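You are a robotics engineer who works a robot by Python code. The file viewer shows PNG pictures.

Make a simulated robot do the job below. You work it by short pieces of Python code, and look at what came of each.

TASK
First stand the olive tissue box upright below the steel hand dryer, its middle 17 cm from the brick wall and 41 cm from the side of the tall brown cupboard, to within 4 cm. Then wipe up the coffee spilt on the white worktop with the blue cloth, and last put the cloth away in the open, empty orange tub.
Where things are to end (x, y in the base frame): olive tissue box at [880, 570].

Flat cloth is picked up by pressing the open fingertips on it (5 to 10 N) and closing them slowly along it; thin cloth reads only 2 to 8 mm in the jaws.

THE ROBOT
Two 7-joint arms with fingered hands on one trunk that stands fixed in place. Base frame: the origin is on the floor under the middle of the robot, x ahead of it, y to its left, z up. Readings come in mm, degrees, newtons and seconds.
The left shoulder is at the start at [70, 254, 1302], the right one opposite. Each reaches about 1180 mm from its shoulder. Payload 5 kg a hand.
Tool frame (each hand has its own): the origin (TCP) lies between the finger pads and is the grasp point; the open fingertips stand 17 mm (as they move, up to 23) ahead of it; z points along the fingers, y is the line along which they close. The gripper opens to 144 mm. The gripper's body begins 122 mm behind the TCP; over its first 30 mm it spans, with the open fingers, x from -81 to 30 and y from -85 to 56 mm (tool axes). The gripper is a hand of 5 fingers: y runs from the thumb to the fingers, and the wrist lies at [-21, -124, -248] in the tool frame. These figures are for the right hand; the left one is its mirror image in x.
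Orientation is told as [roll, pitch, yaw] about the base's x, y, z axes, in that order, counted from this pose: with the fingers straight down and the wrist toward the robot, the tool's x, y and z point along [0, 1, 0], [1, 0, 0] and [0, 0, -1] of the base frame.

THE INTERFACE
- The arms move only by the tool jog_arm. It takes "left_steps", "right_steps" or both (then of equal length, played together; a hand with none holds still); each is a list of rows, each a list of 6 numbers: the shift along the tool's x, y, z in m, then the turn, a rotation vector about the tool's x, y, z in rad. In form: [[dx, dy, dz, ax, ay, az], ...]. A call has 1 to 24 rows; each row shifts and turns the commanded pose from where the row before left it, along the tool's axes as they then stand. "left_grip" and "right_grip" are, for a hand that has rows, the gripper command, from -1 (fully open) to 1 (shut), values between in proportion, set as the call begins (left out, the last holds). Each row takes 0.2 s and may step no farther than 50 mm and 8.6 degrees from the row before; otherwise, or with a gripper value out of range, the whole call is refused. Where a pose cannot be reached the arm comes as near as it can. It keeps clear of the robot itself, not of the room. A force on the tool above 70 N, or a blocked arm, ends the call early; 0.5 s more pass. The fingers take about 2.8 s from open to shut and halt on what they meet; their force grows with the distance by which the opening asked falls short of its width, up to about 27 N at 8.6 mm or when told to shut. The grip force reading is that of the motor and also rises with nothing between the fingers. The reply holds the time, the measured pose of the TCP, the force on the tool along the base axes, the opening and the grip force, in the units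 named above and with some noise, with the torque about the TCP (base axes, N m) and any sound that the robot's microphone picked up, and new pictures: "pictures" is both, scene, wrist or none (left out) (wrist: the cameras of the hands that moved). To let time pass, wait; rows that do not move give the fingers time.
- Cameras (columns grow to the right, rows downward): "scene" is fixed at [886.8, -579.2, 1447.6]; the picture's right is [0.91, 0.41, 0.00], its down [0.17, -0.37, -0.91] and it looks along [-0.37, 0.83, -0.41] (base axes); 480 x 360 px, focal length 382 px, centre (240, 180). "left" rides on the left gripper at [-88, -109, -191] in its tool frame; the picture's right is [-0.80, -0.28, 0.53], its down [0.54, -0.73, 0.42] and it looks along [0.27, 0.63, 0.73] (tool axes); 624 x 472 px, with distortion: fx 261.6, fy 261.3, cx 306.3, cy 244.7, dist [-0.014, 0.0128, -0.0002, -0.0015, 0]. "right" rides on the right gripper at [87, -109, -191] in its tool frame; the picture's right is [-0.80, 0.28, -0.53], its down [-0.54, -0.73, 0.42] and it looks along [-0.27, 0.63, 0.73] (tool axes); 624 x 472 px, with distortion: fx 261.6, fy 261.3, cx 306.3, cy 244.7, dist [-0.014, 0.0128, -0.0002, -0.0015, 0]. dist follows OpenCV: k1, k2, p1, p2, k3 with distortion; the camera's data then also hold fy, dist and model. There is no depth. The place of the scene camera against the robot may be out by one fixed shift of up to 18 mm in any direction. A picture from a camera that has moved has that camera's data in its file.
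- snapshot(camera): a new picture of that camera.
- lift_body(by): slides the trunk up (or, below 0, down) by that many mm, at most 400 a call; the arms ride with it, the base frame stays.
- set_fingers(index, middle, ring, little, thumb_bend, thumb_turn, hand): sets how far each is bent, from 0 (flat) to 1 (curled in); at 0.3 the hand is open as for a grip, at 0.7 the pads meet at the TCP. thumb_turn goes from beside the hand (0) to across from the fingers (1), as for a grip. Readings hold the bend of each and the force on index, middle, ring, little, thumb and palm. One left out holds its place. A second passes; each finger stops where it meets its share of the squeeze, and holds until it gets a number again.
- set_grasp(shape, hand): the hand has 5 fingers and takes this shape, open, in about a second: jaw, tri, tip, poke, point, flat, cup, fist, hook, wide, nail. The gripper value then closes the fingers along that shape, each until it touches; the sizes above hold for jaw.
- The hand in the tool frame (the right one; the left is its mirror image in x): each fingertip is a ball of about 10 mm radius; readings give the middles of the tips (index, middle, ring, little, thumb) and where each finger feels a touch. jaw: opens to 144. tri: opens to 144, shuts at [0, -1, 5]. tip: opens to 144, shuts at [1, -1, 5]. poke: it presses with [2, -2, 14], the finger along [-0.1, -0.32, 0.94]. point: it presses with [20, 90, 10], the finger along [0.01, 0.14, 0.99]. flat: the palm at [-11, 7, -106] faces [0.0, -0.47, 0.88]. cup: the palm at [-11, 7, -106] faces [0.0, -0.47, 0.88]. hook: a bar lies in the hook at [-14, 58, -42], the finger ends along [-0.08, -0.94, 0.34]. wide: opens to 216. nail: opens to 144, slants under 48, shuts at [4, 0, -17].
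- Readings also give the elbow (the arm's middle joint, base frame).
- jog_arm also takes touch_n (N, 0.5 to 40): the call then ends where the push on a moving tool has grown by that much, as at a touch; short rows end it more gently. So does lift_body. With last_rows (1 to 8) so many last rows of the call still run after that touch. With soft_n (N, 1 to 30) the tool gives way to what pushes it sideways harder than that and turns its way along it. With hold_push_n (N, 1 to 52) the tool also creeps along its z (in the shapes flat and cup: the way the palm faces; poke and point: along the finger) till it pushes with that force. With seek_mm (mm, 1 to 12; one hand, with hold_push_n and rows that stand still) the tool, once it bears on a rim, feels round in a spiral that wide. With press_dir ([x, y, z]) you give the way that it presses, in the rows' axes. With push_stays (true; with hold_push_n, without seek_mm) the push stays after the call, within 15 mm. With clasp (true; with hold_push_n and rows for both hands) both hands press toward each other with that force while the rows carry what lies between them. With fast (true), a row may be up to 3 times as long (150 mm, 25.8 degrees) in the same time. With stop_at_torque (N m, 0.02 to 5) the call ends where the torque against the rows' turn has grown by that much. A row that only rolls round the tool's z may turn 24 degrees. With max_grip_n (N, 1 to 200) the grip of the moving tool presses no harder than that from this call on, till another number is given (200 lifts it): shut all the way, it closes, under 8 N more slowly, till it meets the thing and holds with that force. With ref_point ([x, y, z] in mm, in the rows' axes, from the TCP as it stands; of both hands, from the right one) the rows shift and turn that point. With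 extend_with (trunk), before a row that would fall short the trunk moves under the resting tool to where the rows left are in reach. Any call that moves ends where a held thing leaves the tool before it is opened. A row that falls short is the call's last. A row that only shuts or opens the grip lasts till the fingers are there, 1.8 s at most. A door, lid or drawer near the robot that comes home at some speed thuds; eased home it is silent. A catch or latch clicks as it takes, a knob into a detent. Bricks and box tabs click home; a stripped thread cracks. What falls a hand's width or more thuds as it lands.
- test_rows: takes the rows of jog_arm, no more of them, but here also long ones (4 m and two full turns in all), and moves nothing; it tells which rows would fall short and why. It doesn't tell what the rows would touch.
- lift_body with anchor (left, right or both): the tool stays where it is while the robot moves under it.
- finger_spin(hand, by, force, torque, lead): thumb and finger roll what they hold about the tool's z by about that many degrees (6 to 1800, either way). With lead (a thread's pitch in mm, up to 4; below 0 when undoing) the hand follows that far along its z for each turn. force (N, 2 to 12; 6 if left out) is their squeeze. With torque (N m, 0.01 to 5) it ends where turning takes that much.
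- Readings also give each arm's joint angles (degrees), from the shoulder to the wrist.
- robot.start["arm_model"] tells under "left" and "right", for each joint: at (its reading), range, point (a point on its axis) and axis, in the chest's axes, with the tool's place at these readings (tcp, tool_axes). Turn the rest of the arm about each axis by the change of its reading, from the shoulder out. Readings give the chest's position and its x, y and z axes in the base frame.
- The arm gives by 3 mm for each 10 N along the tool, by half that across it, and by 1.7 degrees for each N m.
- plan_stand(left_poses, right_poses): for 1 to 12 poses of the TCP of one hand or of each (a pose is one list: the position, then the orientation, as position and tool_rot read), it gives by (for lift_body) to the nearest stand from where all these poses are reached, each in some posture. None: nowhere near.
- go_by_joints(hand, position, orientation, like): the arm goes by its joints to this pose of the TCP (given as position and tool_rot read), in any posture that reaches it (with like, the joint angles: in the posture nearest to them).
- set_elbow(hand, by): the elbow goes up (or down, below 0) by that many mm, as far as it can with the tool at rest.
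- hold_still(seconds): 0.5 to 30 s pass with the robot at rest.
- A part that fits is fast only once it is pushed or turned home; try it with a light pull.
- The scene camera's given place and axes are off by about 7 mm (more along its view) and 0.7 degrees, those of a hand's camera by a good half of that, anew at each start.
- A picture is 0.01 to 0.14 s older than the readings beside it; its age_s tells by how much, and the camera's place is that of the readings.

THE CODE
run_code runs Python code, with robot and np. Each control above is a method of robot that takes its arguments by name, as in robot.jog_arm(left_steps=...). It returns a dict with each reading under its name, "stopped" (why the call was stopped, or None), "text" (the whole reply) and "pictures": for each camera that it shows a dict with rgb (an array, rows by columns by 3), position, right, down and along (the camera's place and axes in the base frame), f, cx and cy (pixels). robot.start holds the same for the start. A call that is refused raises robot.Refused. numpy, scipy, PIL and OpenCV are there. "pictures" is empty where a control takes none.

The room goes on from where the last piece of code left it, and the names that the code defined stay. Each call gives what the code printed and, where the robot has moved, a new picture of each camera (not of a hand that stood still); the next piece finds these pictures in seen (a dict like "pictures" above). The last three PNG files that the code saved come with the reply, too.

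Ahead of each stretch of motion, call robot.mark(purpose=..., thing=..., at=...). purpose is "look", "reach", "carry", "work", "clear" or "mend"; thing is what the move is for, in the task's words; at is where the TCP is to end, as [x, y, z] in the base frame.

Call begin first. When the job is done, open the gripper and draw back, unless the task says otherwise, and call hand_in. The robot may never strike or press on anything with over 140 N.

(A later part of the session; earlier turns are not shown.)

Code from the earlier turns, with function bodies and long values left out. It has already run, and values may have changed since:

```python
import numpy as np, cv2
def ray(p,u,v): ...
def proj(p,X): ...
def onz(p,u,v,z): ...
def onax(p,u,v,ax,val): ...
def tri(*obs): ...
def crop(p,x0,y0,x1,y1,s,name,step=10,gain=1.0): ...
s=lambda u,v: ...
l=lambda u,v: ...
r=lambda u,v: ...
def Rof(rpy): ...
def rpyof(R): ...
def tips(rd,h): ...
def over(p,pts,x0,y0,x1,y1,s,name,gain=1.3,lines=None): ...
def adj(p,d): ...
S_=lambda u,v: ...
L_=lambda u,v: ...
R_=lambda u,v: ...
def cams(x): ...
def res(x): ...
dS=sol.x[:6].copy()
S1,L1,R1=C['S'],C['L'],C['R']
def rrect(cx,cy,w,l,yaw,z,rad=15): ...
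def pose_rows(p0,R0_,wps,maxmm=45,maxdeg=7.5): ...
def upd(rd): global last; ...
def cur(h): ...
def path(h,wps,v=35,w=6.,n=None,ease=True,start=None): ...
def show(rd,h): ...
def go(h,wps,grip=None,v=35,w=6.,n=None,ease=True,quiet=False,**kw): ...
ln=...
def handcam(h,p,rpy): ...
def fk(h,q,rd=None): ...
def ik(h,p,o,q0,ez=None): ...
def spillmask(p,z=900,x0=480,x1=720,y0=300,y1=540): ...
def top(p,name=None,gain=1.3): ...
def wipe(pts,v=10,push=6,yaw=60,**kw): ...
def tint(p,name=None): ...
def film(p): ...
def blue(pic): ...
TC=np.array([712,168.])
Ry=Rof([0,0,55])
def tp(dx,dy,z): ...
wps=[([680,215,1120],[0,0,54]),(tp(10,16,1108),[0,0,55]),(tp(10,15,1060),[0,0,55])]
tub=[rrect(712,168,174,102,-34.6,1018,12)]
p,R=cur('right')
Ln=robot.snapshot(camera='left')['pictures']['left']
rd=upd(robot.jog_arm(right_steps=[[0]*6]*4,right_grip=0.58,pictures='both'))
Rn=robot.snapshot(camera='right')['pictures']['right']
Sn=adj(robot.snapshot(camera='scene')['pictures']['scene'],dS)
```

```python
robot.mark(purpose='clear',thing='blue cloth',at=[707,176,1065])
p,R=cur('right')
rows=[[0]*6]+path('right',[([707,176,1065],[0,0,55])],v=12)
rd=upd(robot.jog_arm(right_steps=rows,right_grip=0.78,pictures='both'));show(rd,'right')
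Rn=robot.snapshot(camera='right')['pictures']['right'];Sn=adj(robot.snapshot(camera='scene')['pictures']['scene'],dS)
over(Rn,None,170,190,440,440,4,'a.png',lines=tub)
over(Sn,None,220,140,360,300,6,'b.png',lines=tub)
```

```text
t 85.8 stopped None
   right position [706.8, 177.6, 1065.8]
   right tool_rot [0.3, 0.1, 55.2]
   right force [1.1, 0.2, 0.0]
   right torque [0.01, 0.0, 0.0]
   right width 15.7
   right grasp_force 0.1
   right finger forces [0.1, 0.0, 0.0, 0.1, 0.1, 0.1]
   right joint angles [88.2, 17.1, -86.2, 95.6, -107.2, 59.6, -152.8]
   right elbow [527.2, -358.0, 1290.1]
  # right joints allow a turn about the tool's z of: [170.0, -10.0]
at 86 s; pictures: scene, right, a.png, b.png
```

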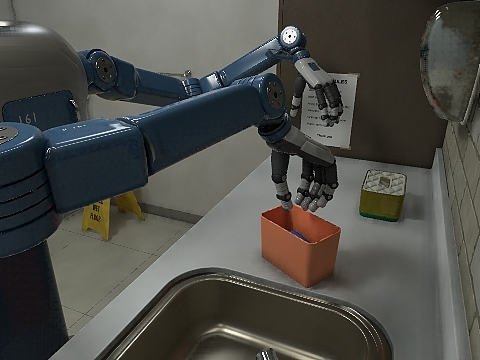

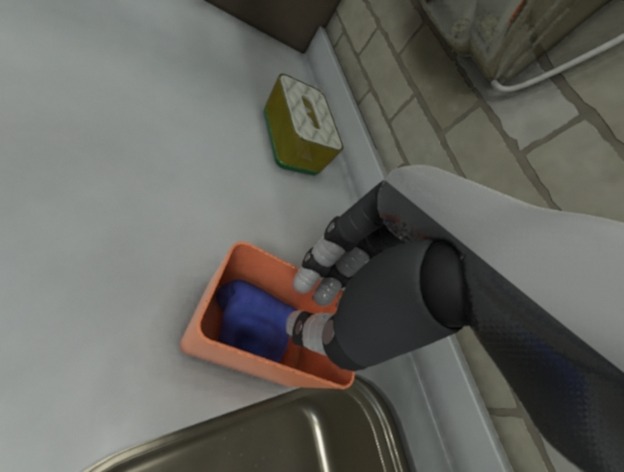

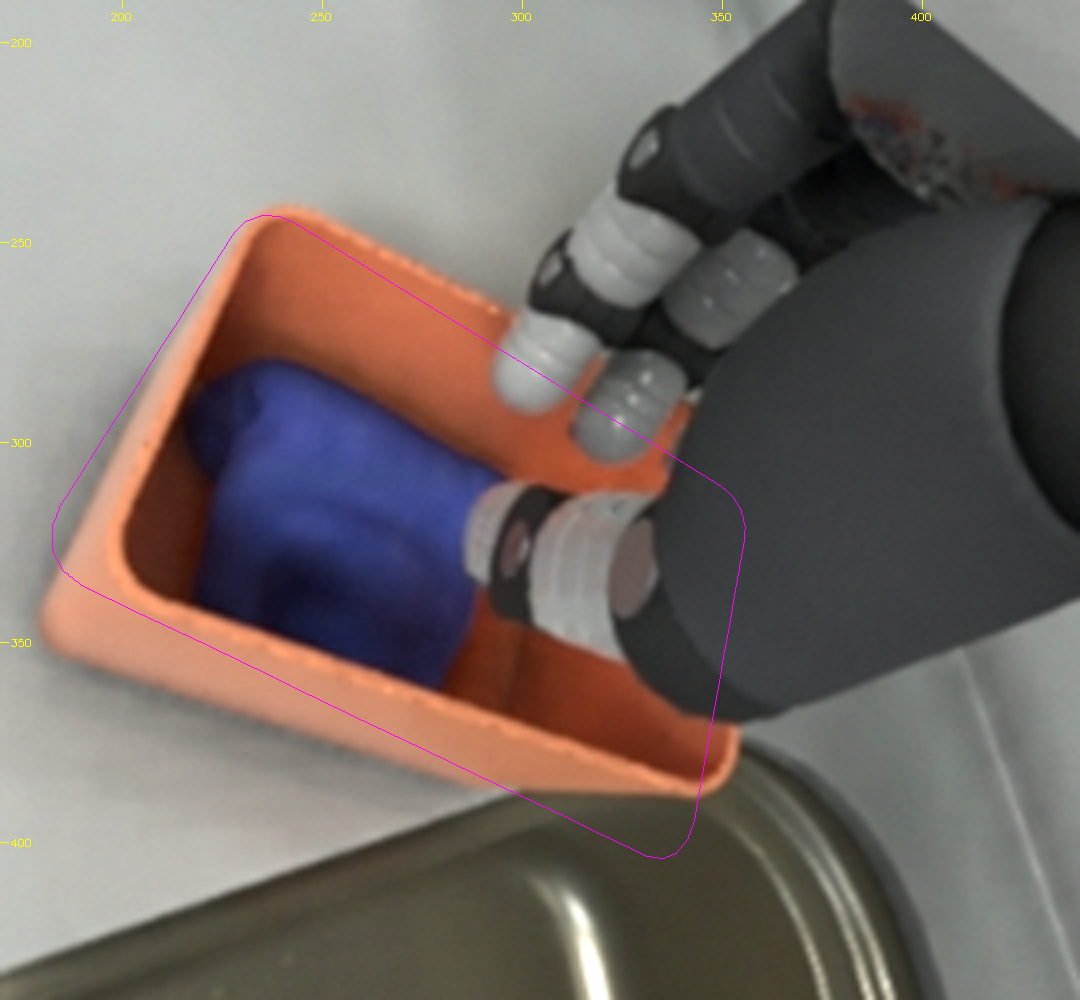

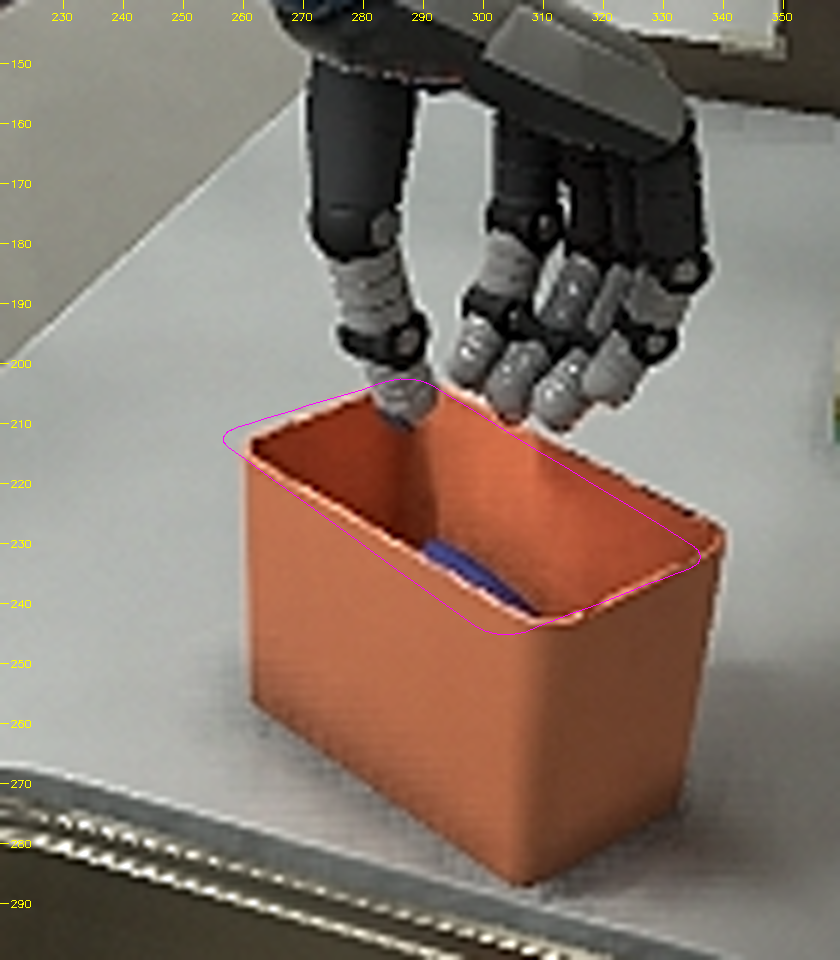

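```python
robot.mark(purpose='clear',thing='blue cloth',at=[640,70,1210])
rd=go('right',[([695,160,1125],[0,0,52]),([640,70,1210],[0,0,40])],v=25,grip=-1,pictures='both')
Rn=robot.snapshot(camera='right')['pictures']['right'];Sn=adj(robot.snapshot(camera='scene')['pictures']['scene'],dS);Ln=robot.snapshot(camera='left')['pictures']['left']
print('film',film(Ln),film(Rn))
old=np.array([onz(S1,*uv,1016)[:2] for uv in[(258,213),(301.5,245),(335.5,231.5),(288,203.5)]])
new=np.array([onz(Sn,*uv,1016)[:2] for uv in[(261,213.5),(311,243),(340,228.5),(289,203)]])
ang=lambda q:np.degrees(np.arctan2(*((q[1]-q[0])+(q[2]-q[3]))[::-1]))
print('tub shift',(new.mean(0)-old.mean(0)).round(),'turn',round(ang(new)-ang(old),1))
over(Ln,None,230,0,624,280,3,'a.png',lines=ln)
over(Sn,None,230,130,450,310,5,'b.png',lines=ln)
```

```text
t 88.3 stopped None
   right position [639.6, 68.5, 1207.2]
   right tool_rot [-0.3, -0.1, 39.9]
   right force [-0.2, -1.2, 0.2]
   right torque [0.01, 0.04, -0.03]
   right width 135.9
   right grasp_force 0.0
   right finger forces [0.0, 0.0, 0.0, 0.0, 0.1, 0.1]
   right joint angles [99.2, 29.3, -80.2, 113.7, -104.1, 74.0, -132.2]
   right elbow [491.1, -451.6, 1380.2]
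  # right joints allow a turn about the tool's z of: [340.0, -30.0]
film [0.0015, -0.0041] [0.0015, -0.005]
tub shift [8. 9.] turn 5.5
at 90 s; pictures: scene, right, a.png, b.png
```

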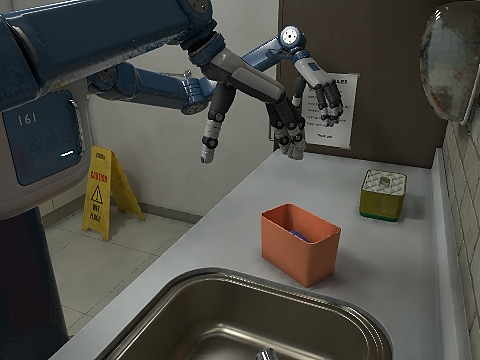

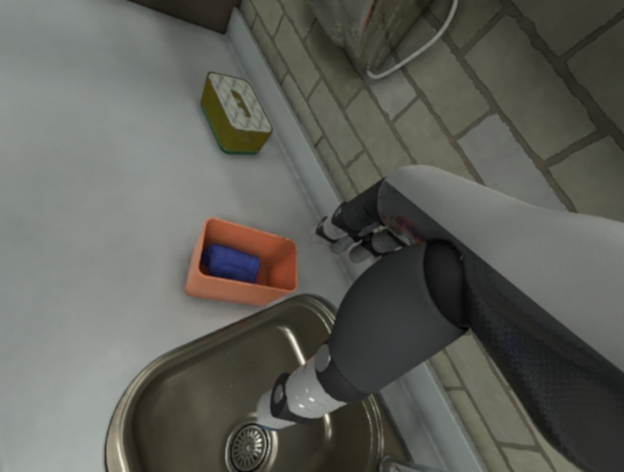

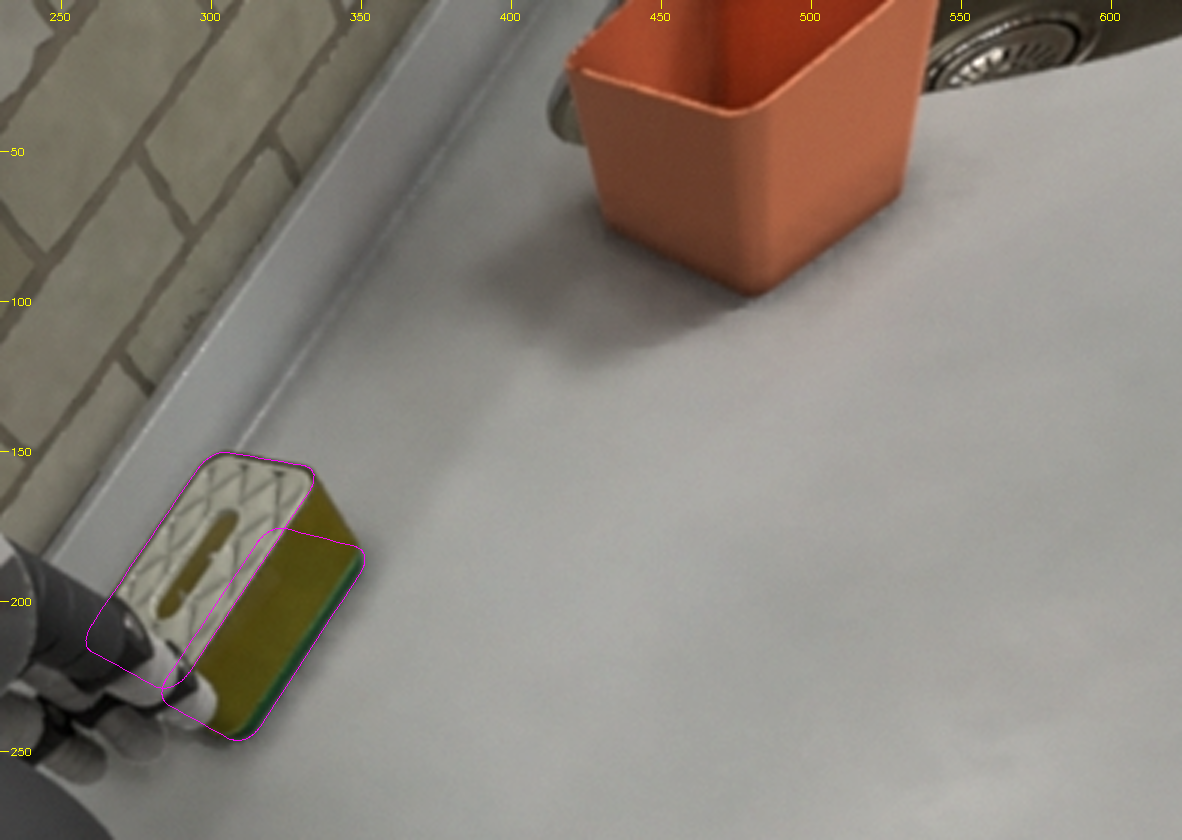

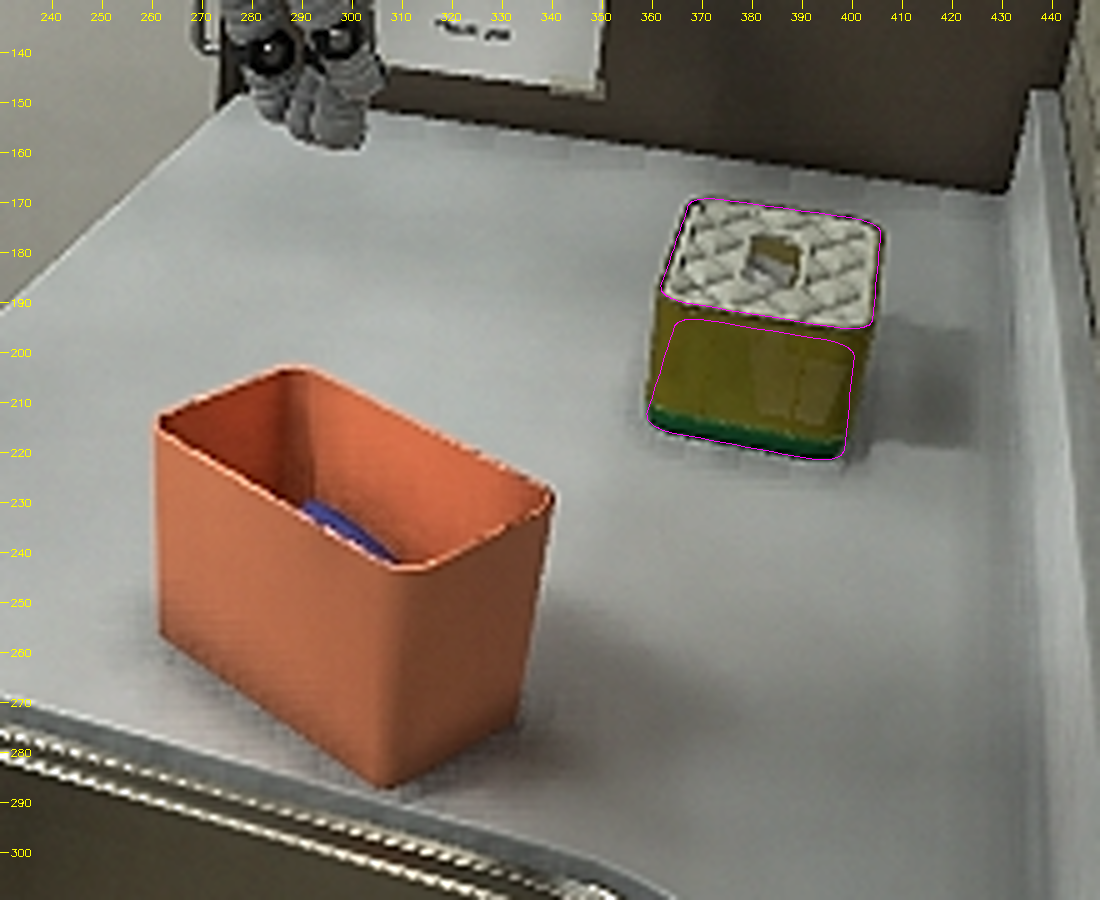

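Request:
hand_in()

```text
Handed in.
```

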